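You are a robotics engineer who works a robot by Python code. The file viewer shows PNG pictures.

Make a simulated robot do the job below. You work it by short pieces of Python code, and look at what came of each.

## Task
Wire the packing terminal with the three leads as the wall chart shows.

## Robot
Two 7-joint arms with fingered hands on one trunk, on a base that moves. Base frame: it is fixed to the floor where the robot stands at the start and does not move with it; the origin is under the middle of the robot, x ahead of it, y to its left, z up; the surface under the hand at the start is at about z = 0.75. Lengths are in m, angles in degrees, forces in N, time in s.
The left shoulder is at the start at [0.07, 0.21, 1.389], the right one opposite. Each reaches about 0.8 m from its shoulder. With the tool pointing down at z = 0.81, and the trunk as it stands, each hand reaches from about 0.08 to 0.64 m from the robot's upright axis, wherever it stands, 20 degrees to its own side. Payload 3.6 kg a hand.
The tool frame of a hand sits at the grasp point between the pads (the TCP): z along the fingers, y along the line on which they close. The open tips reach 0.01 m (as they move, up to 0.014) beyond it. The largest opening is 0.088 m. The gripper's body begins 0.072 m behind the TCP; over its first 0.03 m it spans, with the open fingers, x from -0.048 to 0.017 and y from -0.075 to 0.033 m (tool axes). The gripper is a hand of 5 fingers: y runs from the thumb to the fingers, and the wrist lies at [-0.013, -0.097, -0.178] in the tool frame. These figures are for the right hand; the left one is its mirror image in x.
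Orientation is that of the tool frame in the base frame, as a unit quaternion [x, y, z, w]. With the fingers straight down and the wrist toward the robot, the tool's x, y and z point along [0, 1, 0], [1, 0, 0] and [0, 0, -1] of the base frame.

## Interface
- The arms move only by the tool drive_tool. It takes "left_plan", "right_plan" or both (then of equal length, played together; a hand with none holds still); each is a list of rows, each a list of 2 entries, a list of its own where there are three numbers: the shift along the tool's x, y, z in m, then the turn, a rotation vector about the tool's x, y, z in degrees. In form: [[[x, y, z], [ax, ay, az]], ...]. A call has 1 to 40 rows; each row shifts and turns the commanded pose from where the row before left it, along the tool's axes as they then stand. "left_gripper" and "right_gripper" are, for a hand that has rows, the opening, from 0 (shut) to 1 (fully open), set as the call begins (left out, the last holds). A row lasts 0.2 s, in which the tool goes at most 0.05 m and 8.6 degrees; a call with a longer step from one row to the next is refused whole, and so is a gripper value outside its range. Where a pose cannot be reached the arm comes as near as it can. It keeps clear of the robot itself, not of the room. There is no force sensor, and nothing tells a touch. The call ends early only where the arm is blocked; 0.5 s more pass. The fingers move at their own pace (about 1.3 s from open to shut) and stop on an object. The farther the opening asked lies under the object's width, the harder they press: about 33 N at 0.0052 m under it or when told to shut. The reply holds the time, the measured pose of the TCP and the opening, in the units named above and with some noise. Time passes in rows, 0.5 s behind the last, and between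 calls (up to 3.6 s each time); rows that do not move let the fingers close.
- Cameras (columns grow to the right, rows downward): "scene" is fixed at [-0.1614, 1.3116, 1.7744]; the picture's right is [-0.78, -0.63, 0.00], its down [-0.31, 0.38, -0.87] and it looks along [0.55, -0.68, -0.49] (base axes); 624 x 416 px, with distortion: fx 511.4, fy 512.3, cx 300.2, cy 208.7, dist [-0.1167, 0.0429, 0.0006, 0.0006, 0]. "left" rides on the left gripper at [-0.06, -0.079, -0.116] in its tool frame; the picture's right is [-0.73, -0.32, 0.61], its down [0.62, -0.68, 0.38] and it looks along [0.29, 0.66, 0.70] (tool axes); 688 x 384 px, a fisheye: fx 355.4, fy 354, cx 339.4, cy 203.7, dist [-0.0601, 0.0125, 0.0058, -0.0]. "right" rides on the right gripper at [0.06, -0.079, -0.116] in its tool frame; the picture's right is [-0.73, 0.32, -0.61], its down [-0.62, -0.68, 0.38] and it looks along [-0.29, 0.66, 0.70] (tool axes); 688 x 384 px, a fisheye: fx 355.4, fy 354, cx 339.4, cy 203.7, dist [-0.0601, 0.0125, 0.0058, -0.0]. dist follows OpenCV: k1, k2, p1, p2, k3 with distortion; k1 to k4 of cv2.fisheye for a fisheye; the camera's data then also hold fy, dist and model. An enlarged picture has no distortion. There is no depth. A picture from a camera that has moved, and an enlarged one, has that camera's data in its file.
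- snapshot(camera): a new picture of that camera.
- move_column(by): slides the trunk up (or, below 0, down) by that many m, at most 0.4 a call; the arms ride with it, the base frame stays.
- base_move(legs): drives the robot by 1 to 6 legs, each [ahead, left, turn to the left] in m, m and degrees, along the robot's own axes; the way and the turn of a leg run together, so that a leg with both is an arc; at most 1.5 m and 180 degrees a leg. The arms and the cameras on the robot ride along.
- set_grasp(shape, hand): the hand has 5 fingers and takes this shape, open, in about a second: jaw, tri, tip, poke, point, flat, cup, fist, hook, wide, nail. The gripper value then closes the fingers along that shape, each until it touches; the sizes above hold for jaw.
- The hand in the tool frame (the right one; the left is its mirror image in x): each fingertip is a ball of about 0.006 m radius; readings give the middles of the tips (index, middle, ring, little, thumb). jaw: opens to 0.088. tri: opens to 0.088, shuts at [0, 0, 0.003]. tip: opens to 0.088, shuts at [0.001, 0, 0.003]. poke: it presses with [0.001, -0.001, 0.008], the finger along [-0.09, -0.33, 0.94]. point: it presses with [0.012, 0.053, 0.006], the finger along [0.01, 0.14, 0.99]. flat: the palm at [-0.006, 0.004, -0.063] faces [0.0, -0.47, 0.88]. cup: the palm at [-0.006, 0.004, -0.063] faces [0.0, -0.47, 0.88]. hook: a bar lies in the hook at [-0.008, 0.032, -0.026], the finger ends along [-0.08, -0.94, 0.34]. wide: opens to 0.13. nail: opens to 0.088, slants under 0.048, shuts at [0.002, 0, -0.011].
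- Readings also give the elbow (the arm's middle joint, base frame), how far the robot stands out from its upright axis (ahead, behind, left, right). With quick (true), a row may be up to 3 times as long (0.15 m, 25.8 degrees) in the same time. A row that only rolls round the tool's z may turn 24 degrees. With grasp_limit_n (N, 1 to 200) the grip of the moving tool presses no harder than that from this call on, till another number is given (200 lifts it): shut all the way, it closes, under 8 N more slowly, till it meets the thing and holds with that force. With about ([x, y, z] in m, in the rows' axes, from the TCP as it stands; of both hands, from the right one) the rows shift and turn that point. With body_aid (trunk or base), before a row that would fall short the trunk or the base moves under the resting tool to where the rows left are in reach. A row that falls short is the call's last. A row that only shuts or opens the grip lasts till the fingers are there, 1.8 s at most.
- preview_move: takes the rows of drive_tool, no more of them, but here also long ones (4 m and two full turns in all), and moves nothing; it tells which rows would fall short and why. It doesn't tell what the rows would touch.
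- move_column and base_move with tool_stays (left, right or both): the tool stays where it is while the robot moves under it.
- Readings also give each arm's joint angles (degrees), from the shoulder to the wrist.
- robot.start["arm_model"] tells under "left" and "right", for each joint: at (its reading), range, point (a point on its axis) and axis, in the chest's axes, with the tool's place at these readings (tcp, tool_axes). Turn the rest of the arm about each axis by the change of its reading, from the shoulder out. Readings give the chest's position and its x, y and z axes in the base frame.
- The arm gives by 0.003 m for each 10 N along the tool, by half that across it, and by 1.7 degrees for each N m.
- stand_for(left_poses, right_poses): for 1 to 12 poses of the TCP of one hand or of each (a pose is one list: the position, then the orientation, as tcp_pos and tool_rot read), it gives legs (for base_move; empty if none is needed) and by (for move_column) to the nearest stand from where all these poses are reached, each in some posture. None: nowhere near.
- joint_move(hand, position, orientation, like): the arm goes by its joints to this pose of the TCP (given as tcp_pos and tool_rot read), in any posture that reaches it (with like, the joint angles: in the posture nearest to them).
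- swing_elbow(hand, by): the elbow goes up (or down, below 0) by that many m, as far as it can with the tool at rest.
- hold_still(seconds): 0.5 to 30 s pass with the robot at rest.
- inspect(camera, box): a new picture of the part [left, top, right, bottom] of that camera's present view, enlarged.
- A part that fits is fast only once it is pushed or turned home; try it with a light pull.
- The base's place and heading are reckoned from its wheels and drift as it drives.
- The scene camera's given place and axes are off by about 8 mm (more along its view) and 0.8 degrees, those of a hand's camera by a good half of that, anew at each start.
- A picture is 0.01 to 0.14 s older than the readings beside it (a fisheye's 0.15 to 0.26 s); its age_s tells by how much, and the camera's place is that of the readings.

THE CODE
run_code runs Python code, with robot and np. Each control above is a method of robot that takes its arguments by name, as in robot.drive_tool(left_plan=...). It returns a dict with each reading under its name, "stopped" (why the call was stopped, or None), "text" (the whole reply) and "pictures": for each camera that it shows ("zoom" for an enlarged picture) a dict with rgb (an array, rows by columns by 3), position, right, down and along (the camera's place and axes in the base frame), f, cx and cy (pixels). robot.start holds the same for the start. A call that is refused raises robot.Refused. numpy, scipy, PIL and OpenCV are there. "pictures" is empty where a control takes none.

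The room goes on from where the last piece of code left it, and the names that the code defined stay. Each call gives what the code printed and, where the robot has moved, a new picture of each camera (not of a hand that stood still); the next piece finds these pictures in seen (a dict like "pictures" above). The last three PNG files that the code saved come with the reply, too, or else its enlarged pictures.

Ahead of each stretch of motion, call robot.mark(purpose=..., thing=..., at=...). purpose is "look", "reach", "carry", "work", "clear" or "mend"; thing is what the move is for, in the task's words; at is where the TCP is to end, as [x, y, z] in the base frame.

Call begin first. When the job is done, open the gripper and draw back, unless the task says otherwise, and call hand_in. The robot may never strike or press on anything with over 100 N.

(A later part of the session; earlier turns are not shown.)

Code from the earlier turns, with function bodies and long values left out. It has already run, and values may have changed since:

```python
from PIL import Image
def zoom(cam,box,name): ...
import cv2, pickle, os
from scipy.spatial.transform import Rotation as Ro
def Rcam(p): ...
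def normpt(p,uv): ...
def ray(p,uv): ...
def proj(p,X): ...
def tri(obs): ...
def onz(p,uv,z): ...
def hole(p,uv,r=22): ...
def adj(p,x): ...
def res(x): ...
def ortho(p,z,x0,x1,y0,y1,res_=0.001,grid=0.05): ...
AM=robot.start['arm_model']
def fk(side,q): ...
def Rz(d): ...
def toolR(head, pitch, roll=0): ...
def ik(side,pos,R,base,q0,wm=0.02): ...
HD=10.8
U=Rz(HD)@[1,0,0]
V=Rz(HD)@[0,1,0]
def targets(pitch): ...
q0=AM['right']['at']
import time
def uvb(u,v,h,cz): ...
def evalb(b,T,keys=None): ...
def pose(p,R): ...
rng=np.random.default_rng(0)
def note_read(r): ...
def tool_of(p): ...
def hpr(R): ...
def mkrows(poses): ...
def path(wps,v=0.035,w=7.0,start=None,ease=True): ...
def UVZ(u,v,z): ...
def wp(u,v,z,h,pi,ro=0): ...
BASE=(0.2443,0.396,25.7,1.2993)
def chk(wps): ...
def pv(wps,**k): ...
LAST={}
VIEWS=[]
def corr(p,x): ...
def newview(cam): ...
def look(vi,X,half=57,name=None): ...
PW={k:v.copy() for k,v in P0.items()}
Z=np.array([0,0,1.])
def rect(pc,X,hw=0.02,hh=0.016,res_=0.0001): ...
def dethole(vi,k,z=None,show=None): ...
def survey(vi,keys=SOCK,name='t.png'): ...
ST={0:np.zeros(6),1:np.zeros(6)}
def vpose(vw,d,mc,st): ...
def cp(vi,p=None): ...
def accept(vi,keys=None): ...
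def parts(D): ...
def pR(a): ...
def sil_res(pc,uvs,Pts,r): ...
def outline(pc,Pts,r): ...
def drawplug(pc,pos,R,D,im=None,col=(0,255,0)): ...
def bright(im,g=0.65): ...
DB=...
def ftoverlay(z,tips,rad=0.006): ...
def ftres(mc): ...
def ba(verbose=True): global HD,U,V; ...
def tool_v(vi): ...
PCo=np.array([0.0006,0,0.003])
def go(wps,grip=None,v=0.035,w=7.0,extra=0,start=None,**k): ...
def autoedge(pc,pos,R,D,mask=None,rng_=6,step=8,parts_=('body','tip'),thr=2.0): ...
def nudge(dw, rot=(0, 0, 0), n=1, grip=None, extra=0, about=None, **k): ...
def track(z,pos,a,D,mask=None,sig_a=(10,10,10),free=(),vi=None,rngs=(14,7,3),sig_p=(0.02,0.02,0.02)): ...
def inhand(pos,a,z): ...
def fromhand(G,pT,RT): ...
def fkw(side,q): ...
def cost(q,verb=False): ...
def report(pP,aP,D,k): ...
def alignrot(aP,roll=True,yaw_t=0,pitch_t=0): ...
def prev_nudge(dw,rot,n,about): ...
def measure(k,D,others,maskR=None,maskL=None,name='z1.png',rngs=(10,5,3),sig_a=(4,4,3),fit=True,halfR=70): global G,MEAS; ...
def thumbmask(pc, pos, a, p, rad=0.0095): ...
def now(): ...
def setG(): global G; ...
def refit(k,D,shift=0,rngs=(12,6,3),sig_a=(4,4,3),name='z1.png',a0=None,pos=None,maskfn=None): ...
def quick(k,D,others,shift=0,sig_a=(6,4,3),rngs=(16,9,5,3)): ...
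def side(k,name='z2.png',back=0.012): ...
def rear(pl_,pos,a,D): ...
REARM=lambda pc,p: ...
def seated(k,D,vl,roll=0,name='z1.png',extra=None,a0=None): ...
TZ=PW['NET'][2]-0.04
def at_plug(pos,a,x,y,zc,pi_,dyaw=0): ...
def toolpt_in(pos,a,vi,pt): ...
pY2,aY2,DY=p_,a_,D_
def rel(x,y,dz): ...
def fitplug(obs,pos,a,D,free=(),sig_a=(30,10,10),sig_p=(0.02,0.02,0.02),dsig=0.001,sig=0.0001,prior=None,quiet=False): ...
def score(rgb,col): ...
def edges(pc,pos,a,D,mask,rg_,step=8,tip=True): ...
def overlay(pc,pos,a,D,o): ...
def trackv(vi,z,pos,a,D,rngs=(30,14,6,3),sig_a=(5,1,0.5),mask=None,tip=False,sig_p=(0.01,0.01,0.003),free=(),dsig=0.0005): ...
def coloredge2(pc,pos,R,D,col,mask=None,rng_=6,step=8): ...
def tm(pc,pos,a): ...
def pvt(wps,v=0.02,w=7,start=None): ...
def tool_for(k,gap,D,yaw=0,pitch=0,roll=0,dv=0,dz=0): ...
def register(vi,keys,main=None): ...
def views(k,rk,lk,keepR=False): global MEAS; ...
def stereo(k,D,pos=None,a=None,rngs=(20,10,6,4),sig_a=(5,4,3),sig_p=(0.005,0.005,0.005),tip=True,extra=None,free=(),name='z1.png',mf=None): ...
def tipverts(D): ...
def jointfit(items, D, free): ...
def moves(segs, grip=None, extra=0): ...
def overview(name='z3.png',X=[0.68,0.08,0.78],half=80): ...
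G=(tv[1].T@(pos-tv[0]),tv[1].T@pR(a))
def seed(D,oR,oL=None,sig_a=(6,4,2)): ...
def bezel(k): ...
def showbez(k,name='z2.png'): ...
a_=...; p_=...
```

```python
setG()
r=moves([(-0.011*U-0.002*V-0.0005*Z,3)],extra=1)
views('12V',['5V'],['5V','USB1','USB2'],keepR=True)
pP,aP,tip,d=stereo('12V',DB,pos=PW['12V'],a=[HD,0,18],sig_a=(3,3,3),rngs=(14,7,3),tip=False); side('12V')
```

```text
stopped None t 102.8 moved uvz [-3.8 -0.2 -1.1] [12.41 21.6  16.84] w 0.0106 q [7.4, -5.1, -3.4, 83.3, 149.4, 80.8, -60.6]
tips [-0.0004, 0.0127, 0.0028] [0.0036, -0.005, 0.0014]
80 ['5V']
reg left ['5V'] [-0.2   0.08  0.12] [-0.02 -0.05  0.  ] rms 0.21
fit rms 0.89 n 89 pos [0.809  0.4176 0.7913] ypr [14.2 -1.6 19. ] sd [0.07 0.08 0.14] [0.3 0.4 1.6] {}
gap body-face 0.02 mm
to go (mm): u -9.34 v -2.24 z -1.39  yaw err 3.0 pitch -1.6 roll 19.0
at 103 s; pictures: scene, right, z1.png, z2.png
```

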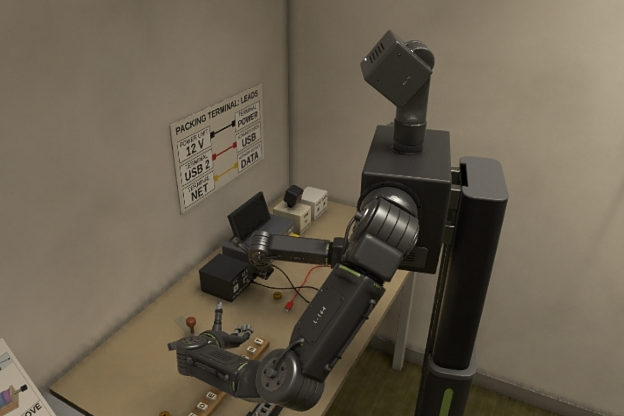

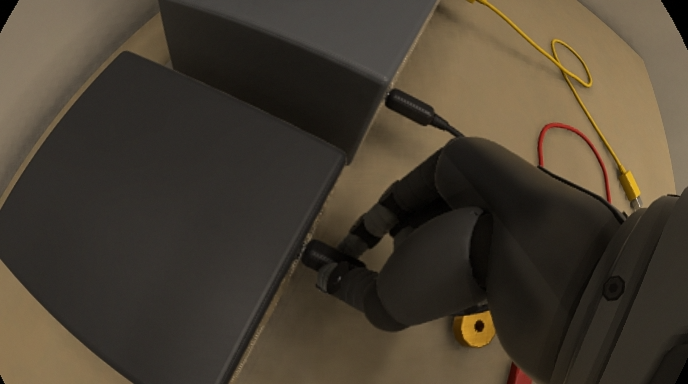

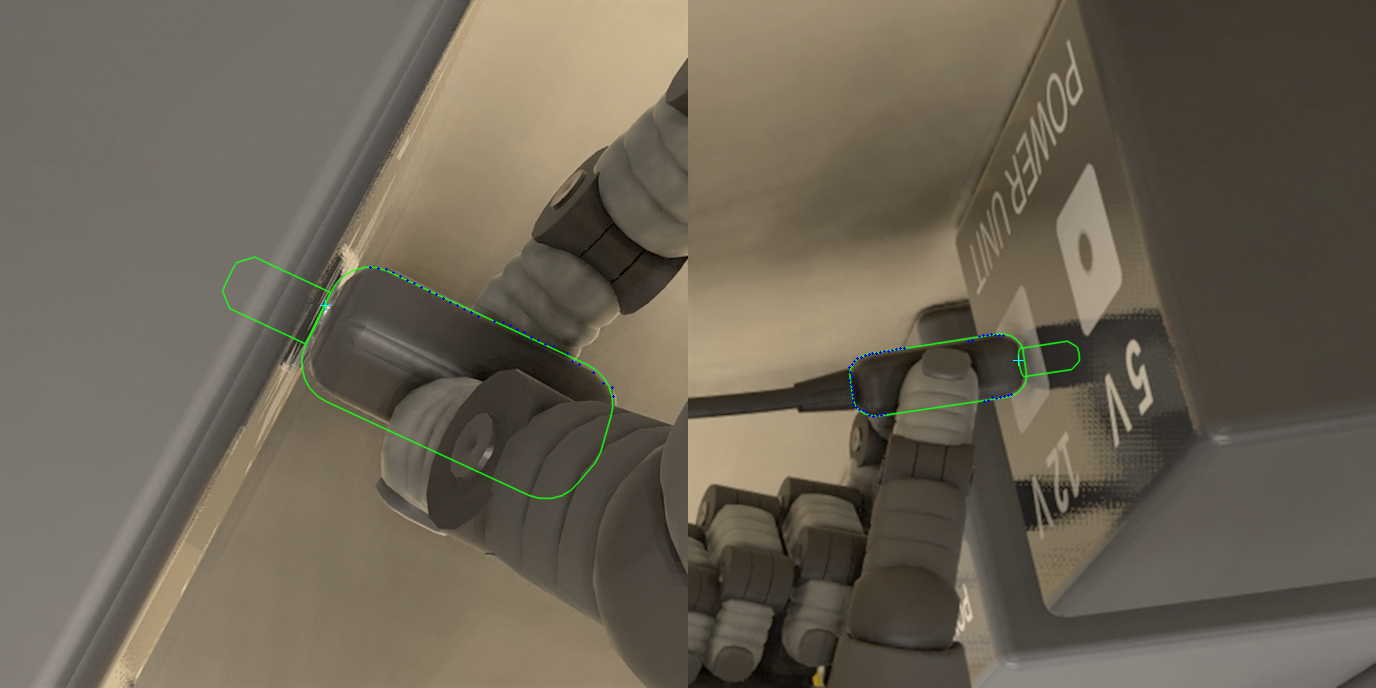

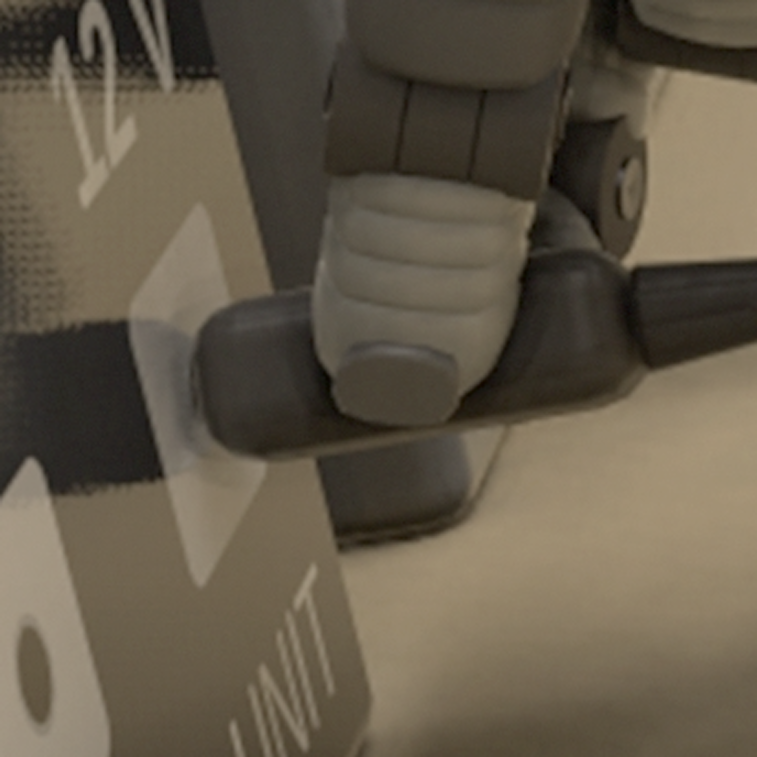

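```python
robot.mark(purpose='clear',thing='black lead plug in power unit 12 V',at=[float(a) for a in UVZ(0.80,0.235,0.86)])
r=robot.drive_tool(right_plan=[[[0,0,0],[0,0,0]]],right_gripper=0.40); LAST['r']=r
wUp=[wp(0.838,0.248,0.825,16,23,16),wp(0.80,0.225,0.865,30,26,10)]
print(pvt(wUp))
r=go(wUp,v=0.022)
vl=newview('left'); survey(vl,['5V','USB1','USB2'],'t3.png'); register(vl,['5V','USB1','USB2']); os.remove('t3.png'); vlb=vl
seated('12V',DB,vl,18,'z1.png')
overview(X=[0.68,0.25,0.77],half=85)
def follow(q,poses,side='right'):
    # plain least-motion tracking, as a guess of what the arm will do
    q=np.array(q,float); rg=np.array(AM[side]['range']); out=[]
    for pos,R in poses:
        p=Rz(-BASE[2])@(pos-[BASE[0],BASE[1],BASE[3]])-[0.004,0,0]; Rt=Rz(-BASE[2])@R
        for it in range(12):
            t,Rr,pts,axs=fk(side,q); e=np.r_[p-t,0.3*Ro.from_matrix(Rt@Rr.T).as_rotvec()]
            J=np.vstack([np.cross(axs,t-pts).T,0.3*axs.T]); dq=J.T@np.linalg.solve(J@J.T+1e-4*np.eye(6),e)
            lim=((q>=rg[:,1])&(dq>0))|((q<=rg[:,0])&(dq<0))
            if lim.any(): J[:,lim]=0; dq=J.T@np.linalg.solve(J@J.T+1e-4*np.eye(6),e)
            q=np.clip(q+np.degrees(dq),rg[:,0],rg[:,1])
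        out.append((q.copy(),np.linalg.norm(e)))
    return out
def poses_of(wps,start,v=0.02,w=7):
    p,R=start; o=[]
    for s,a in path(wps,v=v,w=w,start=start):
        p=p+R@np.array(s); R=R@Ro.from_rotvec(np.radians(a)).as_matrix(); o.append((p,R))
    return o
st=(np.array([0.5712,0.1116,0.7614]),toolR(159.35,26.04,0.54))
for q,e in follow([-38,47.7,6,76.7,109.6,-63.1,-83],poses_of([[0.5712,0.1106,0.7814,159,26,0],[0.605,0.115,0.815,140,26,0],[0.69,0.14,0.83,80,26,0]],st))[::3]: print(q.round(0),round(e,4))
```

```text
(6, "right hand would fall short: row 3 (row 3: the arm would meet the robot's body; short by 0.015 m and 3.0 degrees; another posture of the arm reaches the last pose; with body_aid the robot looks for a place from which the rows are in reach)")
stopped None t 105.6 tcp [0.775  0.4083 0.8234] [16.3  23.2  16.05] read [0.7745, 0.4074, 0.8223] w 0.0351 q [2.6, -9.6, 0.3, 93.9, 145.3, 81.0, -70.1] chest 1.299
tips [0.0, 0.0237, 0.004] [0.0001, -0.0242, 0.002]
81 ['5V']
reg left ['5V'] [ 0.24  0.22 -0.1 ] [-0.04  0.06  0.03] rms 0.29
fit rms 0.91 n 115 pos [0.8092 0.4158 0.7905] ypr [11.2 -1.8 19.7] sd [0.12 0.2  0.11] [0.6 0.3 1.2] {}
fit rms 0.80 n 111 pos [0.8093 0.4158 0.7905] ypr [11.3 -1.8 19.7] sd [0.12 0.2  0.11] [0.6 0.3 1.1] {}
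12V gap 0.06 mm dz 0.29
[-39.  48.   7.  79. 110. -63. -82.] 0.0
[-49.  49.  17.  88. 114. -55. -69.] 0.0
[-52.  46.  21.  94. 113. -41. -53.] 0.0
[-57.  48.  18. 100. 107. -20. -29.] 0.0
[-60.  77.  -5. 107. 127.  24. -13.] 0.0
at 106 s; pictures: scene, right, z1.png, z3.png
```

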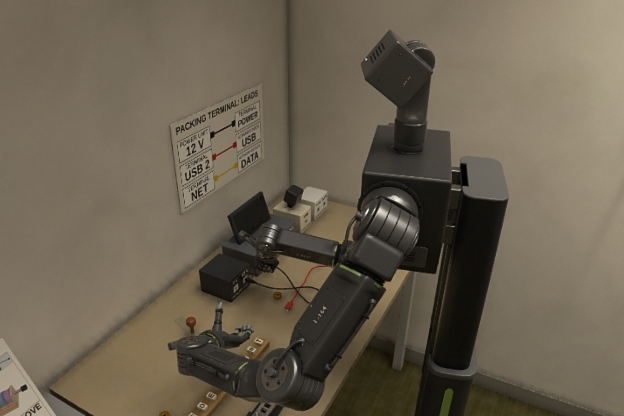

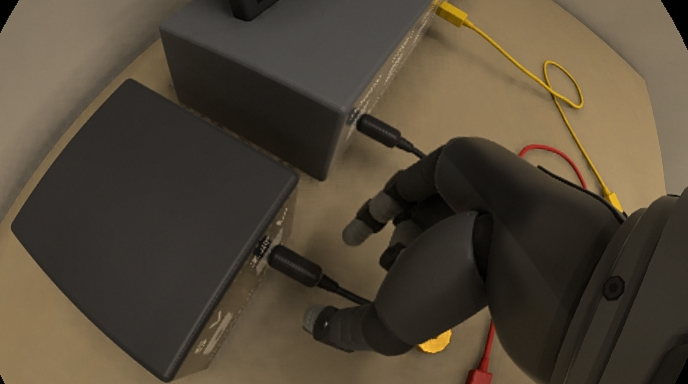

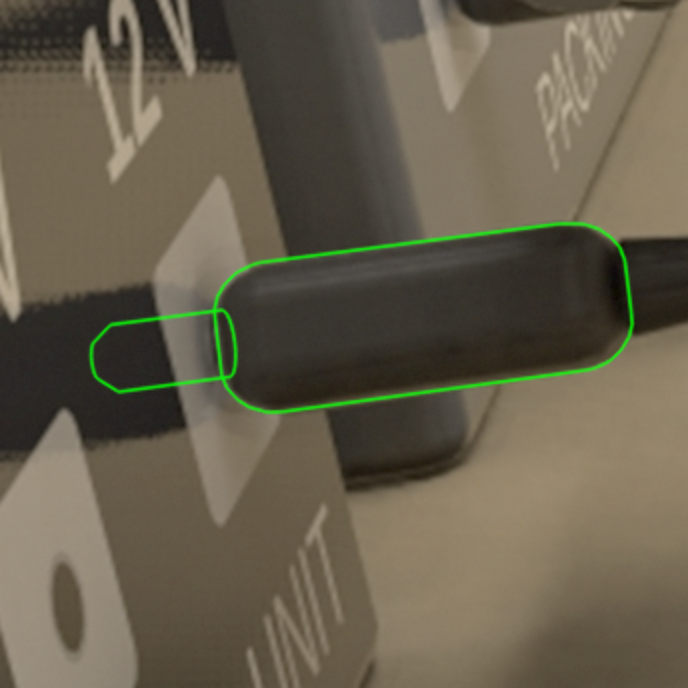

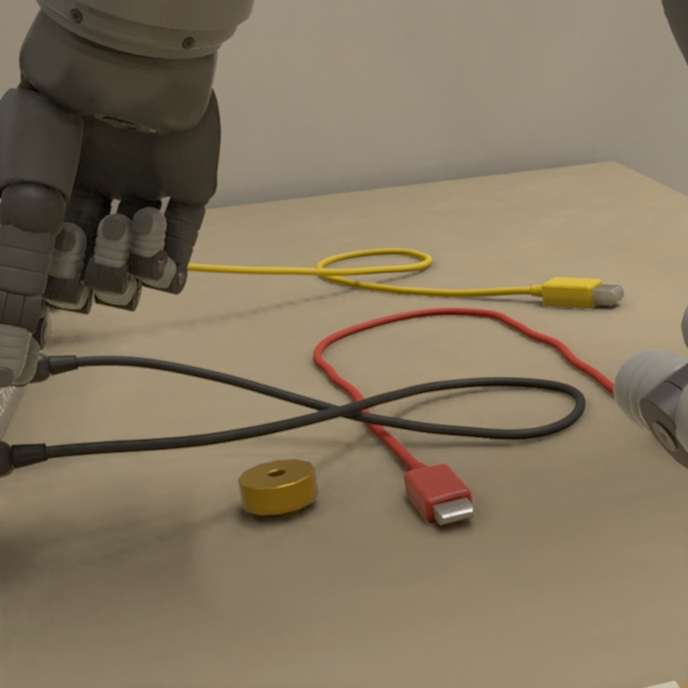

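```python
c=cp(73); tY=onz(c,(633,205),TZ+0.007); bY=onz(c,(620,168),TZ+0.007); hY=np.degrees(np.arctan2(*(tY-bY)[[1,0]]))%360; print(tY,bY,hY)
pY1=tY-Rz(hY)@[0.013,0,0]; aY1=np.array([hY,0,0])
rgR=np.array(AM['right']['range'])
def marg(tr): 
    Q=np.array([q for q,e in tr]); return np.minimum(Q-rgR[:,0],rgR[:,1]-Q).min(0),max(e for q,e in tr),np.abs(np.diff(Q,axis=0)).max()
qn=np.array(r['right_joint angles'],float); st=now()
wHy=at_plug(pY1,aY1,-0.035,0,0.04,26)
res_=[]
t0=time.time()
for i in range(120):
    w1=wp(0.825+rng.uniform(-0.01,0.01),rng.uniform(0.14,0.19),rng.uniform(0.845,0.87),rng.uniform(15,35),rng.uniform(26,40),rng.uniform(-5,12))
    w2=wp(rng.uniform(0.72,0.8),rng.uniform(0.0,0.12),rng.uniform(0.85,0.89),rng.uniform(55,85),rng.uniform(22,45),rng.uniform(-15,8))
    w3=wp(rng.uniform(0.62,0.68),rng.uniform(0.0,0.06),rng.uniform(0.83,0.86),rng.uniform(115,145),rng.uniform(20,35),rng.uniform(-8,8))
    tr=follow(qn,poses_of([w1,w2,w3,wHy],st,0.035,8)); m,e,j=marg(tr[2:]); res_.append((e,m.min(),j,tr[-1][0],[w1,w2,w3]))
    if time.time()-t0>50: break
ok=[x for x in res_ if x[0]<0.001]; print(len(res_),len(ok))
for x in sorted(ok,key=lambda x:-x[1]+0.2*x[2])[:6]: print(round(x[1]),round(x[2]),x[3].round(0),pvt(x[4]+[wHy],0.035,8)[1][:90])
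```

```text
[0.5611 0.1593 0.7572] [0.5922 0.1288 0.7572] 135.59378524711144
120 61
3 9 [-52.  62.  -0.  88. 144. -34. -82.] every row is in reach
3 9 [-52.  62.  -0.  88. 144. -34. -83.] every row is in reach
1 10 [-52.  60.   2.  88. 139. -35. -79.] every row is in reach
1 8 [-52.  66.  -5.  88. 153. -32. -89.] every row is in reach
1 10 [-52.  63.  -2.  88. 148. -33. -85.] every row is in reach
0 8 [-52.  65.  -4.  88. 153. -32. -88.] every row is in reach
at 106 s; pictures: scene
```

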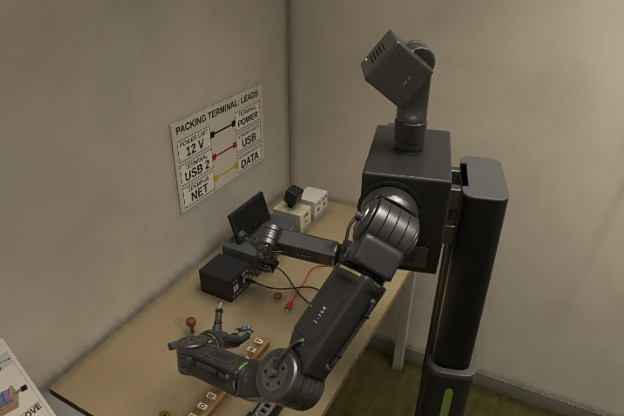

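```python
BASE0=BASE
def Tset():
    T={'Y1':at_plug(pY1,aY1,-0.018,0,0.01,26),'R1':[0.646,0.392,0.762,107,26,0],'R2':[0.551,0.362,0.762,107,26,0]}
    for k in ['USB2','DOCK','DATA']: T[k]=list(PW[k]-0.008*U+0.003*Z)+[HD,26,0]
    return T
for du,dv,dz in[(0,0,0),(0,-0.09,0),(0,-0.12,0),(0.02,-0.12,0)]:
    o=np.array([BASE0[0],BASE0[1],0])+du*U+dv*V; b=(o[0],o[1],BASE0[2],BASE0[3]+dz); print(du,dv,dz)
    for k,w_ in Tset().items():
        q,e,m,W=ik('right',w_[:3],toolR(*w_[3:]),b,q0); print('   ',k,q.round(0),'e %.3f m %.0f'%(e,m),'elbow v %.2f'%(W[3]@V))
```

```text
0 0 0
    Y1 [-14.  76. -61.  84.  23.  30.  53.] e 0.000 m 51 elbow v -0.13
    R1 [-19.  32. -24. 101.  11. -27.  52.] e 0.000 m 43 elbow v -0.01
    R2 [-36.  32. -22. 110.  -8. -22.  65.] e 0.000 m 30 elbow v -0.03
    USB2 [  5.  -1.  24.  82. -41. -61. 101.] e 0.000 m 20 elbow v 0.16
    DOCK [  6.  20.  32.  65. -21. -49.  91.] e 0.000 m 32 elbow v 0.05
    DATA [ 20.  45.  10.  19.   7. -24.  86.] e 0.023 m 17 elbow v -0.04
0 -0.09 0
    Y1 [ -6.  73. -68.  97.  41.  15.  34.] e 0.000 m 47 elbow v -0.21
    R1 [-11.  22. -32.  98.  -2. -34.  60.] e 0.000 m 45 elbow v -0.04
    R2 [-26.  24. -34. 107. -21. -32.  73.] e 0.000 m 37 elbow v -0.07
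    USB2 [  6.  -8.  16.  81. -50. -66. 109.] e 0.000 m 15 elbow v 0.11
    DOCK [  5.   8.  30.  77. -31. -55.  95.] e 0.000 m 26 elbow v 0.02
    DATA [  8.  30.  31.  51. -13. -41.  89.] e 0.000 m 40 elbow v -0.08
0 -0.12 0
    Y1 [ -6.  71. -65. 100.  51.  10.  23.] e 0.000 m 44 elbow v -0.24
    R1 [ -9.  19. -35.  96.  -6. -36.  63.] e 0.000 m 42 elbow v -0.05
    R2 [-23.  21. -38. 105. -24. -35.  75.] e 0.000 m 39 elbow v -0.08
    USB2 [  7. -10.  13.  80. -53. -68. 113.] e 0.000 m 13 elbow v 0.09
    DOCK [  5.   5.  29.  79. -35. -57.  97.] e 0.000 m 24 elbow v 0.01
    DATA [  7.  25.  32.  58. -16. -45.  90.] e 0.000 m 36 elbow v -0.09
0.02 -0.12 0
    Y1 [-15.  70. -58. 102.  53.  10.  18.] e 0.000 m 42 elbow v -0.24
    R1 [-12.  19. -35.  98. -10. -36.  65.] e 0.000 m 42 elbow v -0.06
    R2 [-25.  21. -39. 106. -28. -35.  78.] e 0.000 m 38 elbow v -0.08
    USB2 [  3. -10.  12.  84. -53. -68. 112.] e 0.000 m 13 elbow v 0.09
    DOCK [  1.   4.  29.  84. -33. -58.  96.] e 0.000 m 23 elbow v 0.01
    DATA [  2.  24.  34.  64. -15. -46.  89.] e 0.000 m 35 elbow v -0.09
at 106 s; pictures: none, as the robot has not moved
```

```python
best=sorted(ok,key=lambda x:-x[1]+0.2*x[2])[0]; print(np.round(best[4],3))
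wHy=at_plug(pY1,aY1,-0.035,0,0.045,26)
n,t=pvt(best[4]+[wHy],0.035,8); print(t)
robot.mark(purpose='reach',thing='yellow lead, second plug',at=[float(a) for a in at_plug(pY1,aY1,-0.018,0,0.01,26)[:3]])
if 'every' in t:
    r=go(best[4]+[wHy],v=0.035,w=8,grip=0.42,extra=1)
    vy=newview('right'); VIEWS[vy]['s']=2; survey(vy,['5V','USB1','USB2'],'t3.png'); register(vy,['5V','USB1','USB2']); os.remove('t3.png')
    zy=look(vy,pY1+pR(aY1)@[-0.01,0,0],half=70)
    Image.fromarray(bright(drawplug(cp(vy,zy),pY1,pR(aY1),DY))).save('z1.png')
```

```text
[[  0.788   0.315   0.864  20.714  36.75   -4.701]
 [  0.71    0.173   0.885  64.675  33.121 -12.538]
 [  0.64    0.133   0.834 139.029  23.659  -7.02 ]]
every row is in reach
stopped None t 110.5 tcp [0.5956 0.1253 0.7991] [135.44  26.22   0.13] read [0.594, 0.1236, 0.7986] w 0.0372 q [-52.8, 51.3, 11.9, 90.0, 123.3, -41.9, -69.3] chest 1.299
tips [0.0001, 0.0252, 0.0038] [0.0001, -0.0247, 0.002]
83 ['5V', 'USB1', 'USB2']
reg right ['5V', 'USB1', 'USB2'] [ 1.65  0.03 -2.42] [ 0.07  0.24 -0.14] rms 0.72
at 111 s; pictures: scene, right, z1.png
```

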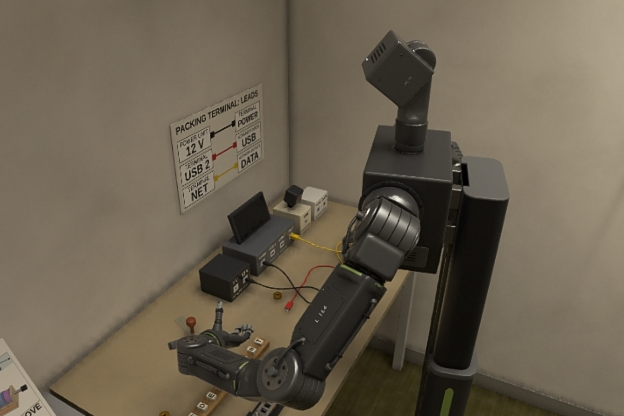

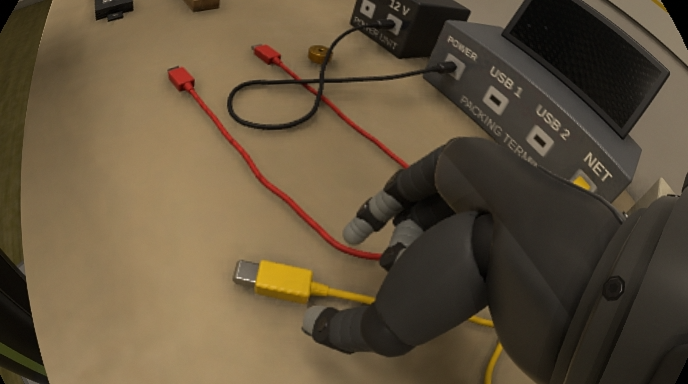

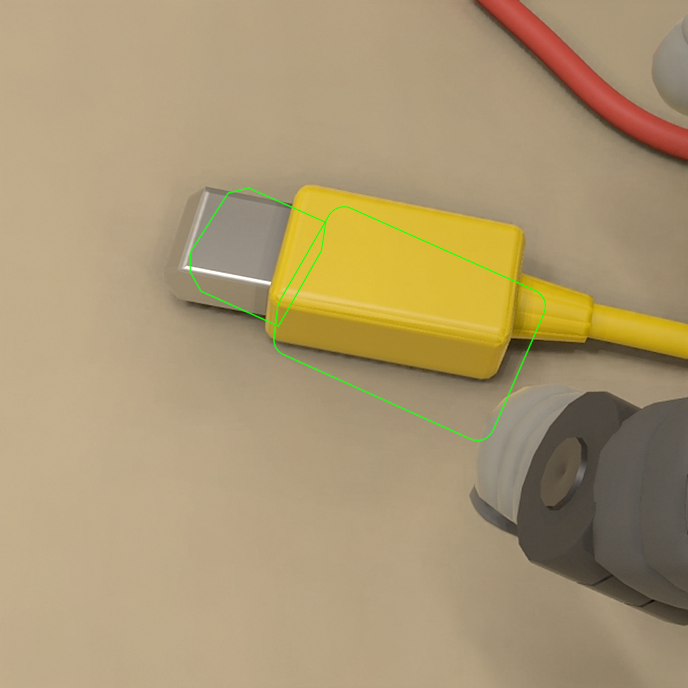

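```python
oY={'body':[(295,192),(307,184),(400,200),(480,217),(517,226),(525,240),(500,365),(488,379),(400,363),(320,349),(275,341),(266,328)]}
pY1,aY1,_=fitplug([(cp(vy,zy),oY)],np.r_[pY1[:2],TZ+0.0065],[150,0,0],DY,sig_a=(15,2,1),sig_p=(0.01,0.01,0.001))
pY1,aY1,im,_=trackv(vy,zy,pY1,aY1,DY,rngs=(6,4),sig_a=(5,2,1),tip=True,sig_p=(0.005,0.005,0.001))
Image.fromarray(im).save('z1.png')
print('pinch in plug frame',toolpt_in(pY1,aY1,vy,PCo))
om=ortho(cp(vy),0.753,0.48,0.85,0.03,0.47,0.0006)
for y_ in(-0.025,0.025):
    q=pY1+Rz(aY1[0])@[-0.018,y_,0]; cv2.circle(om,(int((0.47-q[1])/0.0006),int((0.85-q[0])/0.0006)),11,(0,255,0),1)
Image.fromarray(om).save('z2.png')
```

```text
fit rms 0.56 n 18 pos [0.5682 0.1527 0.7577] ypr [149.2   1.6   0.2] sd [0.18 0.27 0.61] [1.  1.6 1. ] {}
fit rms 0.52 n 122 pos [0.5683 0.1529 0.7572] ypr [150.   -0.3   1.3] sd [0.07 0.13 0.28] [0.2 0.4 0.8] {}
pinch in plug frame [-0.0375  0.0111  0.0419]
at 111 s; pictures: z1.png, z2.png
```

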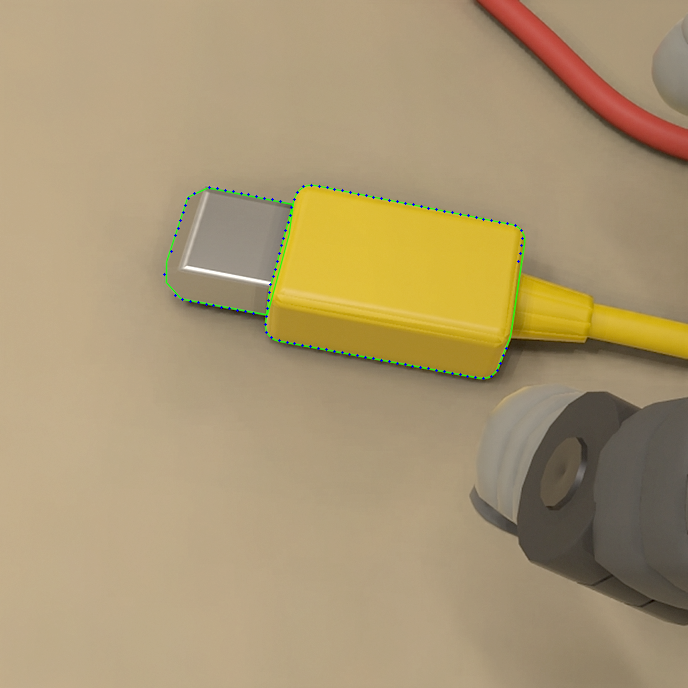

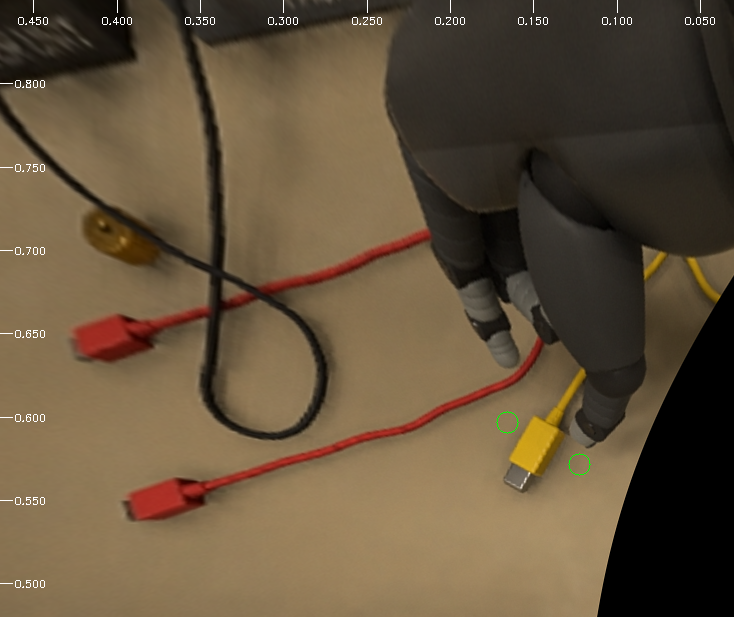

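```python
def descend(vi,pos,a,D,x,zc,pi_,y=0.0):
    w1=at_plug(pos,a,x-0.006,y,zc+0.016,pi_); w2=at_plug(pos,a,x,y,zc,pi_)
    r=go([w1,w2],v=0.012,w=6,start=tool_v(vi),extra=1)
    v2_=newview('right'); VIEWS[v2_]['s']=2; VIEWS[v2_]['d']=VIEWS[vi]['d'].copy()
    z=look(v2_,pos+pR(a)@[-0.01,0,0],half=70)
    p_,a_,im,_=trackv(v2_,z,pos,a,D,rngs=(30,14,6,4),sig_a=(3,1.5,1),mask=tm(cp(v2_,z),pos,a),tip=True,sig_p=(0.005,0.005,0.005))
    print('pinch in plug frame',toolpt_in(p_,a_,v2_,PCo),'above table %.1f'%((toolpt_in(p_,a_,v2_,PCo)[2]+D['H']/2)*1e3),'yaw diff %.1f'%((hpr(tool_v(v2_)[1])[0]-a_[0]+180)%360-180))
    vl=newview('left'); VIEWS[vl]['d']=VIEWS[vlb]['d'].copy(); zl=look(vl,pos+pR(a)@[x,0,0],half=25)
    ims=[im]
    if zl is not None: ims.append(cv2.resize(bright(zl['rgb'])[172:516,172:516],None,fx=2,fy=2,interpolation=cv2.INTER_CUBIC)[::-1,::-1])
    Image.fromarray(np.hstack(ims)).save('z1.png')
    return v2_,p_,a_
vy2,p_,a_=descend(vy,pY1,aY1,DY,-0.0175,0.0108,26)
```

```text
stopped None t 112.1 tcp [0.584  0.1442 0.7626] [149.73  26.39   0.13] read [0.5836, 0.1435, 0.7601] w 0.0372 q [-39.0, 50.6, 0.1, 81.2, 117.2, -50.4, -76.8] chest 1.299
tips [0.0001, 0.0252, 0.0038] [0.0001, -0.0247, 0.002]
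fit rms 0.45 n 152 pos [0.57   0.154  0.7583] ypr [149.8   0.5   1.5] sd [0.04 0.08 0.15] [0.2 0.3 0.8] {}
pinch in plug frame [-0.0174  0.0021  0.0044] above table 10.8 yaw diff -0.1
at 112 s; pictures: scene, right, z1.png
```

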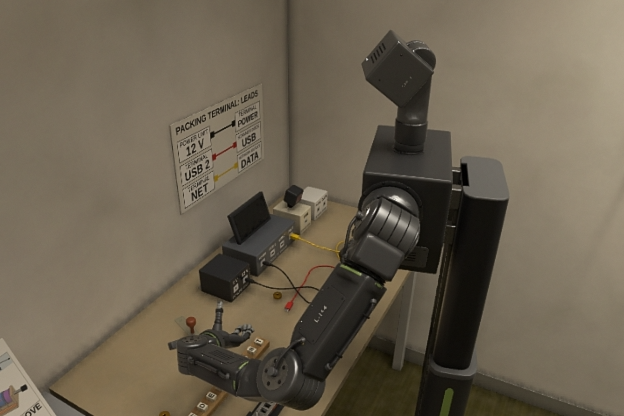

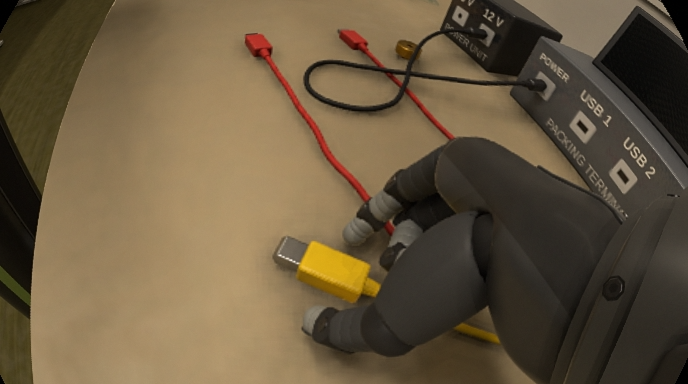

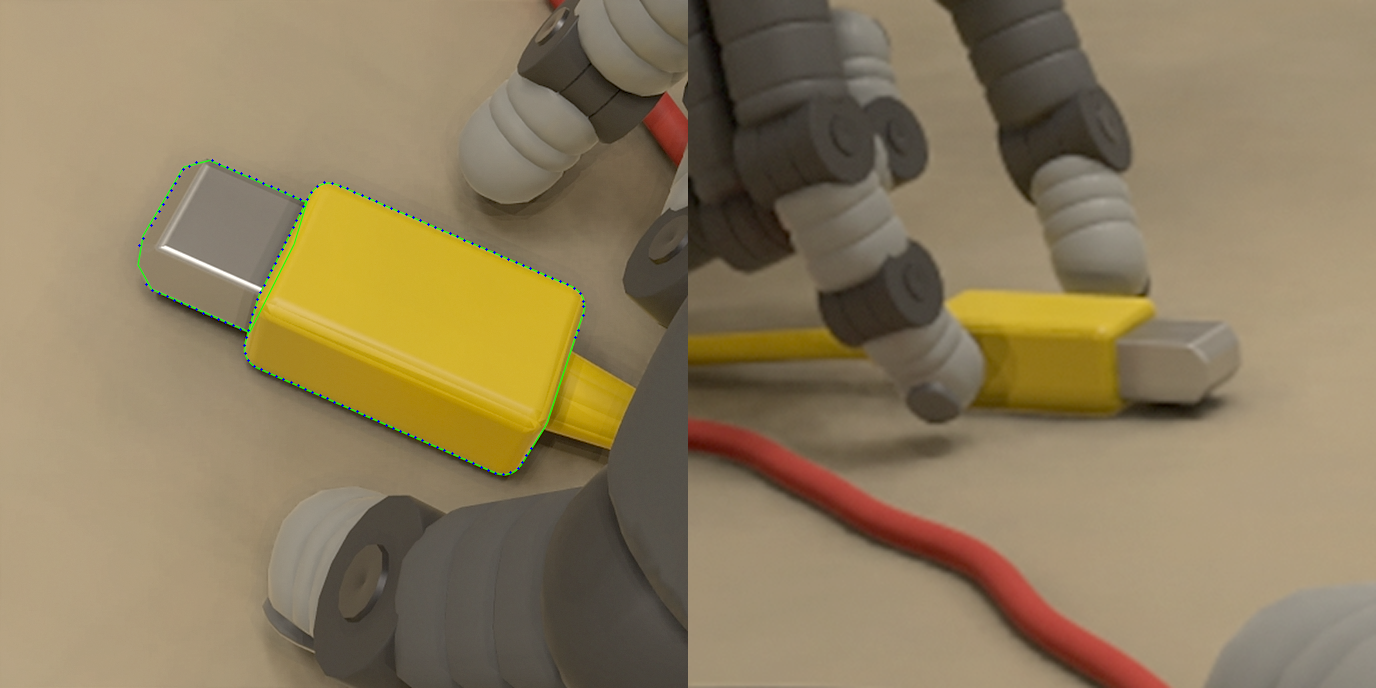

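```python
def grip(vi,pos,a,D,dz,dy=0.0):
    global G
    r=moves([(np.array([0,0,dz])+Rz(a[0])@[0,dy,0],1)],grip=0.0,extra=5)
    v_=newview('right'); VIEWS[v_]['s']=2; VIEWS[v_]['d']=VIEWS[vi]['d'].copy()
    z=look(v_,pos+pR(a)@[-0.01,0,0],half=70)
    p_,a_,im,_=trackv(v_,z,pos,a,D,rngs=(30,14,6,4),sig_a=(4,3,2),mask=tm(cp(v_,z),pos,a),tip=True,sig_p=(0.005,0.005,0.001))
    print('pinch in plug frame',toolpt_in(p_,a_,v_,PCo)); Image.fromarray(im).save('z1.png')
    tv=tool_v(v_); G=(tv[1].T@(p_-tv[0]),tv[1].T@pR(a_)); return r
r=grip(vy2,p_,a_,DY,-0.0015)
qn=np.array(r['right_joint angles'],float); st=now(); p=st[0]
lift=[[p[0]+0.002,p[1]-0.002,p[2]+0.02,149.7,26,0],[p[0]+0.02,p[1]-0.02,0.82,140,26,0]]
q1=follow(qn,poses_of(lift,st))[-1][0]; print(q1.round(0))
o=np.array([BASE0[0],BASE0[1],0])-0.09*V; BASE=(o[0],o[1],BASE0[2],BASE0[3])
st1=(np.array(lift[1][:3])-0.09*V,toolR(*lift[1][3:]))
fin=[tool_for('DATA',0.025,DY),tool_for('DATA',-0.022,DY)]
res_=[]; t0=time.time()
for i in range(200):
    w1=wp(rng.uniform(0.63,0.72),rng.uniform(-0.2,-0.08),rng.uniform(0.82,0.85),rng.uniform(85,115),rng.uniform(10,30),rng.uniform(-5,15))
    w2=wp(rng.uniform(0.72,0.78),rng.uniform(-0.3,-0.2),rng.uniform(0.81,0.84),rng.uniform(35,60),rng.uniform(15,30),rng.uniform(-5,15))
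    tr=follow(q1,poses_of([w1,w2]+fin,st1,0.025,7)); m,e,j=marg(tr); ev=min(fkw('right',q)[2][3]@V for q,_ in tr)
    res_.append((e,m.min(),j,tr[-1][0],[w1,w2],ev))
    if time.time()-t0>45: break
ok=[x for x in res_ if x[0]<0.001]; print(len(res_),len(ok))
for x in sorted(ok,key=lambda x:-x[1]+0.5*x[2])[:6]: print(round(x[1]),round(x[2]),x[3].round(0),'elbow v %.2f'%x[5],np.round(x[4],2).tolist())
```

```text
stopped None t 113.9 moved uvz [-0.4 -1.6 -1.7] [149.8   26.33   0.23] w 0.0124 q [-38.9, 50.6, 0.0, 81.1, 117.1, -50.3, -76.8]
tips [0.0008, 0.0104, 0.0029] [0.0011, -0.0132, 0.002]
fit rms 0.53 n 120 pos [0.5685 0.1482 0.7594] ypr [153.4   0.1   2.3] sd [0.05 0.1  0.18] [0.2 0.3 1.4] {}
pinch in plug frame [-0.0166 -0.0011  0.0015]
[-54.  55.  14.  92. 123. -45. -68.]
200 110
0 11 [  5.  36.  14.  51. -11. -45. 109.] elbow v -0.14 [[0.64, 0.02, 0.84, 105.93, 29.95, 11.34], [0.78, -0.14, 0.82, 51.91, 15.59, 11.01]]
0 12 [ 14.  23.  43.  51. -27. -40.  87.] elbow v -0.14 [[0.67, -0.05, 0.82, 96.57, 16.64, 13.03], [0.81, -0.08, 0.83, 56.99, 24.89, -2.09]]
0 12 [ 17.  20.  51.  51. -31. -38.  81.] elbow v -0.13 [[0.65, -0.05, 0.85, 93.78, 14.08, 11.37], [0.8, -0.11, 0.82, 43.14, 27.49, -1.79]]
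0 13 [ 10.  27.  33.  51. -21. -42.  95.] elbow v -0.14 [[0.7, -0.06, 0.83, 85.89, 15.33, 12.25], [0.8, -0.12, 0.83, 45.04, 25.53, 3.88]]
0 13 [ 14.  23.  43.  51. -27. -40.  87.] elbow v -0.14 [[0.67, -0.02, 0.84, 95.51, 22.02, 13.34], [0.81, -0.12, 0.81, 52.14, 25.57, -1.07]]
0 13 [  6.  34.  18.  51. -13. -45. 106.] elbow v -0.14 [[0.67, 0.01, 0.84, 88.75, 28.39, 14.37], [0.8, -0.08, 0.83, 58.92, 25.48, 12.75]]
at 114 s; pictures: scene, right, z1.png
```

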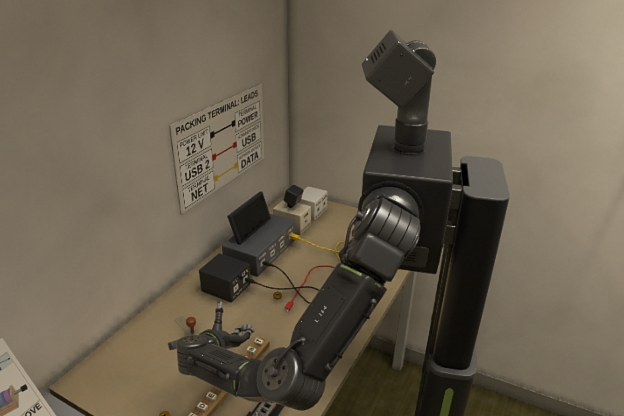

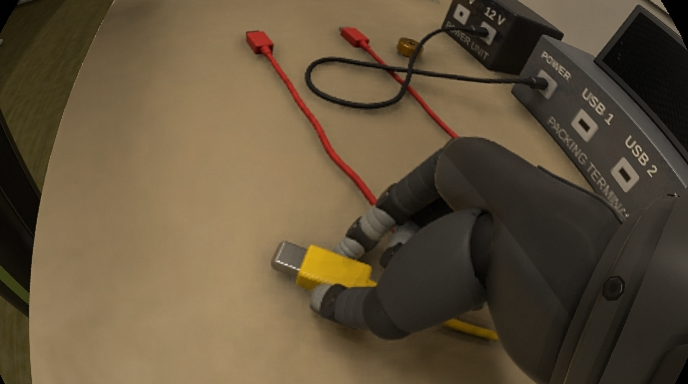

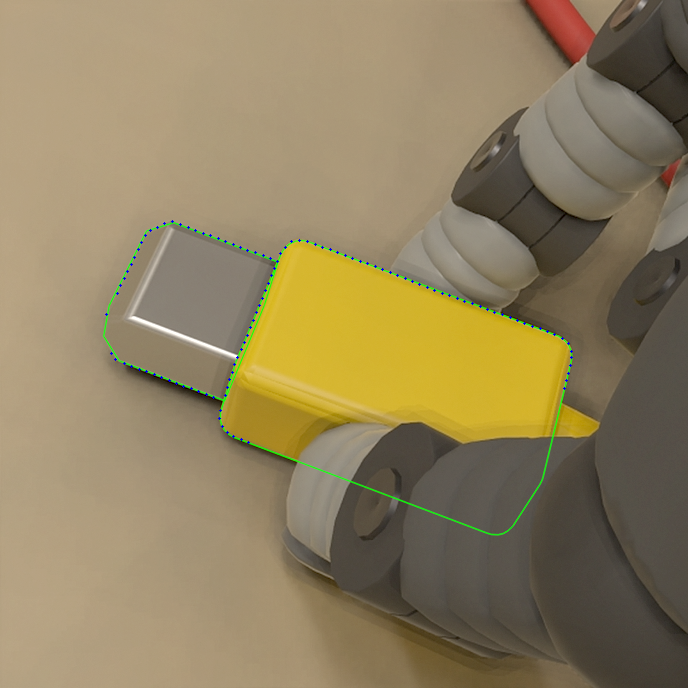

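```python
robot.mark(purpose='carry',thing='yellow lead, second plug to network outlet DATA',at=[float(a) for a in PW['DATA']-0.018*U])
r=go(lift,v=0.02)
leg=Rz(-25.6)@(-0.09*V)
r=robot.base_move(legs=[[float(leg[0]),float(leg[1]),0.0]]); LAST['r']=r
print(r['stopped'],r['robot x, y, heading'],r['right_tcp_pos'],r['right_joint angles'],r['chest position'],r['right_width'])
STAND=2; ST[2]=np.zeros(6)
vl=newview('left'); survey(vl,['5V','USB1','USB2','DOCK','PHONE','DATA'],'t2.png')
z=look(vl,[0.72,0.0,0.78],half=80); Image.fromarray(bright(z['rgb'])[::-1,::-1]).save('z3.png')
```

```text
stopped None t 116.4 tcp [0.6039 0.1238 0.8191] [140.33  25.57  -0.18] read [0.6047, 0.1243, 0.8181] w 0.0108 q [-54.3, 54.5, 14.2, 91.9, 123.0, -44.7, -69.4] chest 1.2992
tips [0.0008, 0.0104, 0.0029] [0.0003, -0.0138, 0.0018]
None [0.2677, 0.3092, 25.8] [0.621, 0.0348, 0.8181] [-54.4, 54.4, 14.3, 92.0, 123.1, -44.8, -69.4] [0.2664, 0.309, 1.2994] 0.0102
87 ['5V', 'USB1', 'USB2', 'DOCK', 'PHONE', 'DATA']
at 119 s; pictures: scene, right, left, t2.png, z3.png
```

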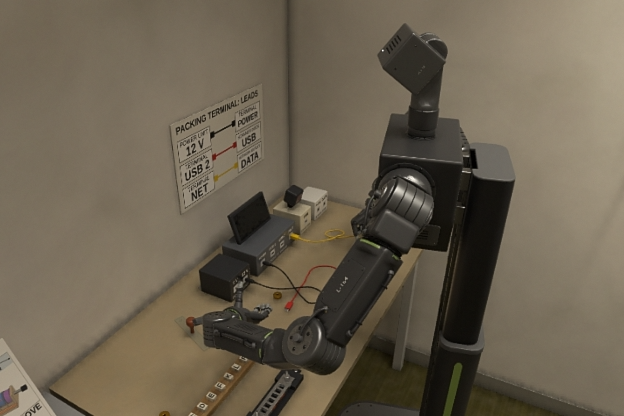

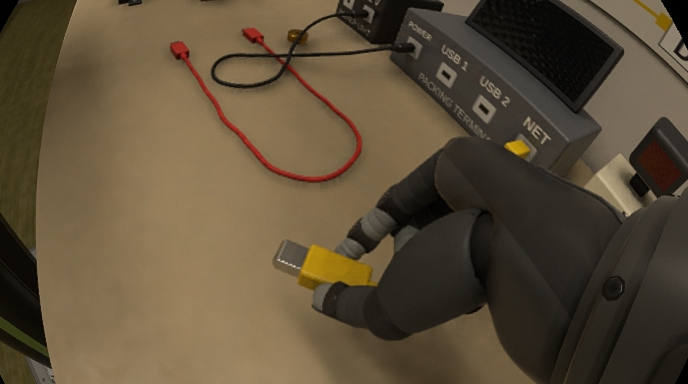

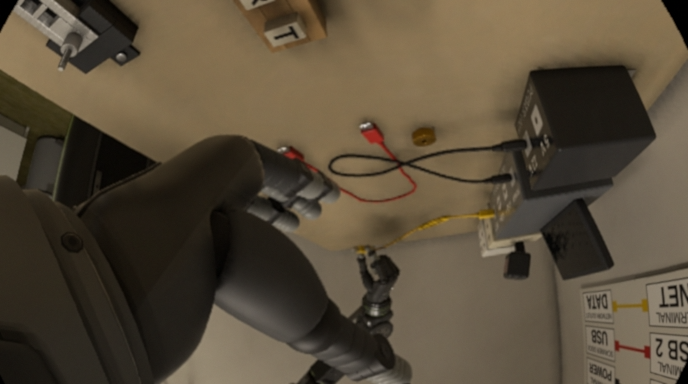

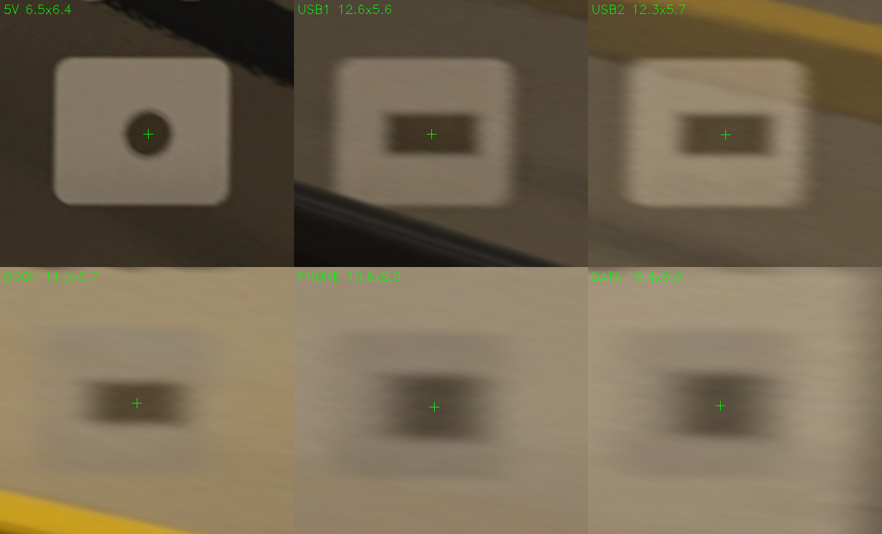

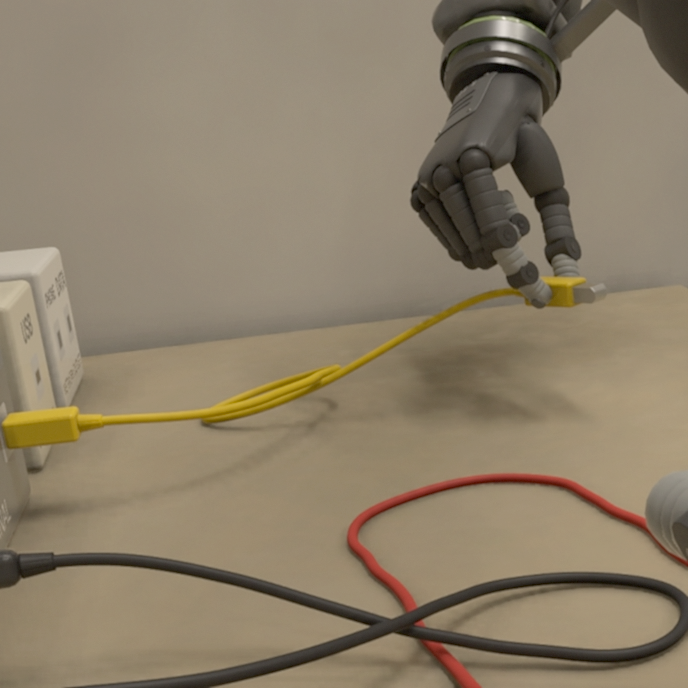

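```python
accept(vl); vlb=vl
vr=newview('right'); VIEWS[vr]['s']=2; survey(vr,['USB1','USB2'],'t3.png'); os.remove('t3.png'); accept(vr)
accept(48); accept(69); accept(60); accept(49)
ba()
BASE=(0.2665,0.309,25.75,1.2994)
pos,a=fromhand(G,*tool_v(vr)); z=look(vr,pos,half=70)
pos,a,im,_=trackv(vr,z,pos,a,DY,rngs=(25,12,6,4),sig_a=(5,4,2),mask=tm(cp(vr,z),pos,a),tip=True,sig_p=(0.003,0.003,0.001))
tv=tool_v(vr); G=(tv[1].T@(pos-tv[0]),tv[1].T@pR(a))
wN=tool_for('DATA',0.025,DY); print(np.round(wN,3))
ws=[[0.67,-0.04,0.83,96,20,12],[0.80,-0.125,0.82,50,24,4],wN]
tr=follow(r['right_joint angles'],poses_of(ws+[tool_for('DATA',-0.022,DY)],now(),0.022,7)); print(marg(tr),tr[-1][0].round(0))
n,t=pvt(ws+[tool_for('DATA',-0.022,DY)],0.022,7); print(n,t)
if 'every' in t and tr[-1][0][5]<0:
    r=go(ws,v=0.022,w=7,extra=1); print(r['right_elbow'])
    overview(X=[0.78,-0.03,0.78],half=60)
```

```text
88 ['USB1', 'USB2']
rms 0.41 max 2.4 HD 11.19 ft [-0.7 -0.8  0.6 -0.5]
MC right [-3.36 -2.9  -3.18] [-0.16 -0.1  -0.4 ] sd [0.48 0.53 1.09] [0.09 0.1  0.1 ]
view 69 right [-0.41  0.45  0.32] [0.02 0.02 0.01]
view 87 left [-0.09 -0.09 -0.17] [-0.05 -0.    0.01]
view 88 right [ 0.56  0.48 -0.43] [-0.08  0.11  0.01]
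ST 0 [ 0.9644 -1.4786  0.0398] [-0.0186 -0.0087  0.3359]
ST 2 [-0.0555  0.8299 -0.0007] [-0.0195 -0.0038 -0.015 ]
5V [0.7993 0.4669 0.7906] uv 0.8747 0.3029 [0.7 0.8 1. ]
12V [0.8093 0.416  0.7905] uv 0.8747 0.251 [0.6 0.7 1. ]
POWER [0.8297 0.314  0.7906] uv 0.8748 0.147 [0.6 0.7 1. ]
USB1 [0.8418 0.2522 0.7905] uv 0.8748 0.084 [0.6 0.7 1. ]
USB2 [0.8543 0.1893 0.7905] uv 0.8748 0.0199 [0.6 0.7 1. ]
NET [0.8665 0.1275 0.7905] uv 0.8747 -0.0431 [0.6 0.7 1. ]
DOCK [0.8889 0.0143 0.7905] uv 0.8748 -0.1584 [0.7 0.8 1. ]
PHONE [ 0.9089 -0.0869  0.7905] uv 0.8747 -0.2617 [0.8 1.  1. ]
DATA [ 0.9193 -0.14    0.7905] uv 0.8747 -0.3158 [0.9 1.1 1.1]
fit rms 0.51 n 126 pos [0.6064 0.0441 0.8156] ypr [143.2  -0.7   2.8] sd [0.06 0.09 0.17] [0.2 0.3 1.5] {}
[ 0.865 -0.152  0.794  8.211 24.999 -2.845]
(array([  0.    ,  47.5543, 111.8595,  45.4737,  41.4046,  34.2517,  77.2079]), np.float64(8.55350803273227e-12), np.float64(12.466675090017468)) [  8.  28.  31.  52. -20. -44.  95.]
24 every row is in reach
stopped None t 123.9 tcp [ 0.8652 -0.1531  0.7953] [ 8.33 24.89 -2.77] read [0.865, -0.1526, 0.7918] w 0.0101 q [1.8, 20.8, 42.6, 64.9, -19.1, -44.8, 84.4] chest 1.2983
tips [0.0016, 0.0049, 0.0023] [-0.0091, -0.0175, 0.0009]
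[0.4985, 0.0462, 1.0176]
at 124 s; pictures: scene, right, z3.png
```

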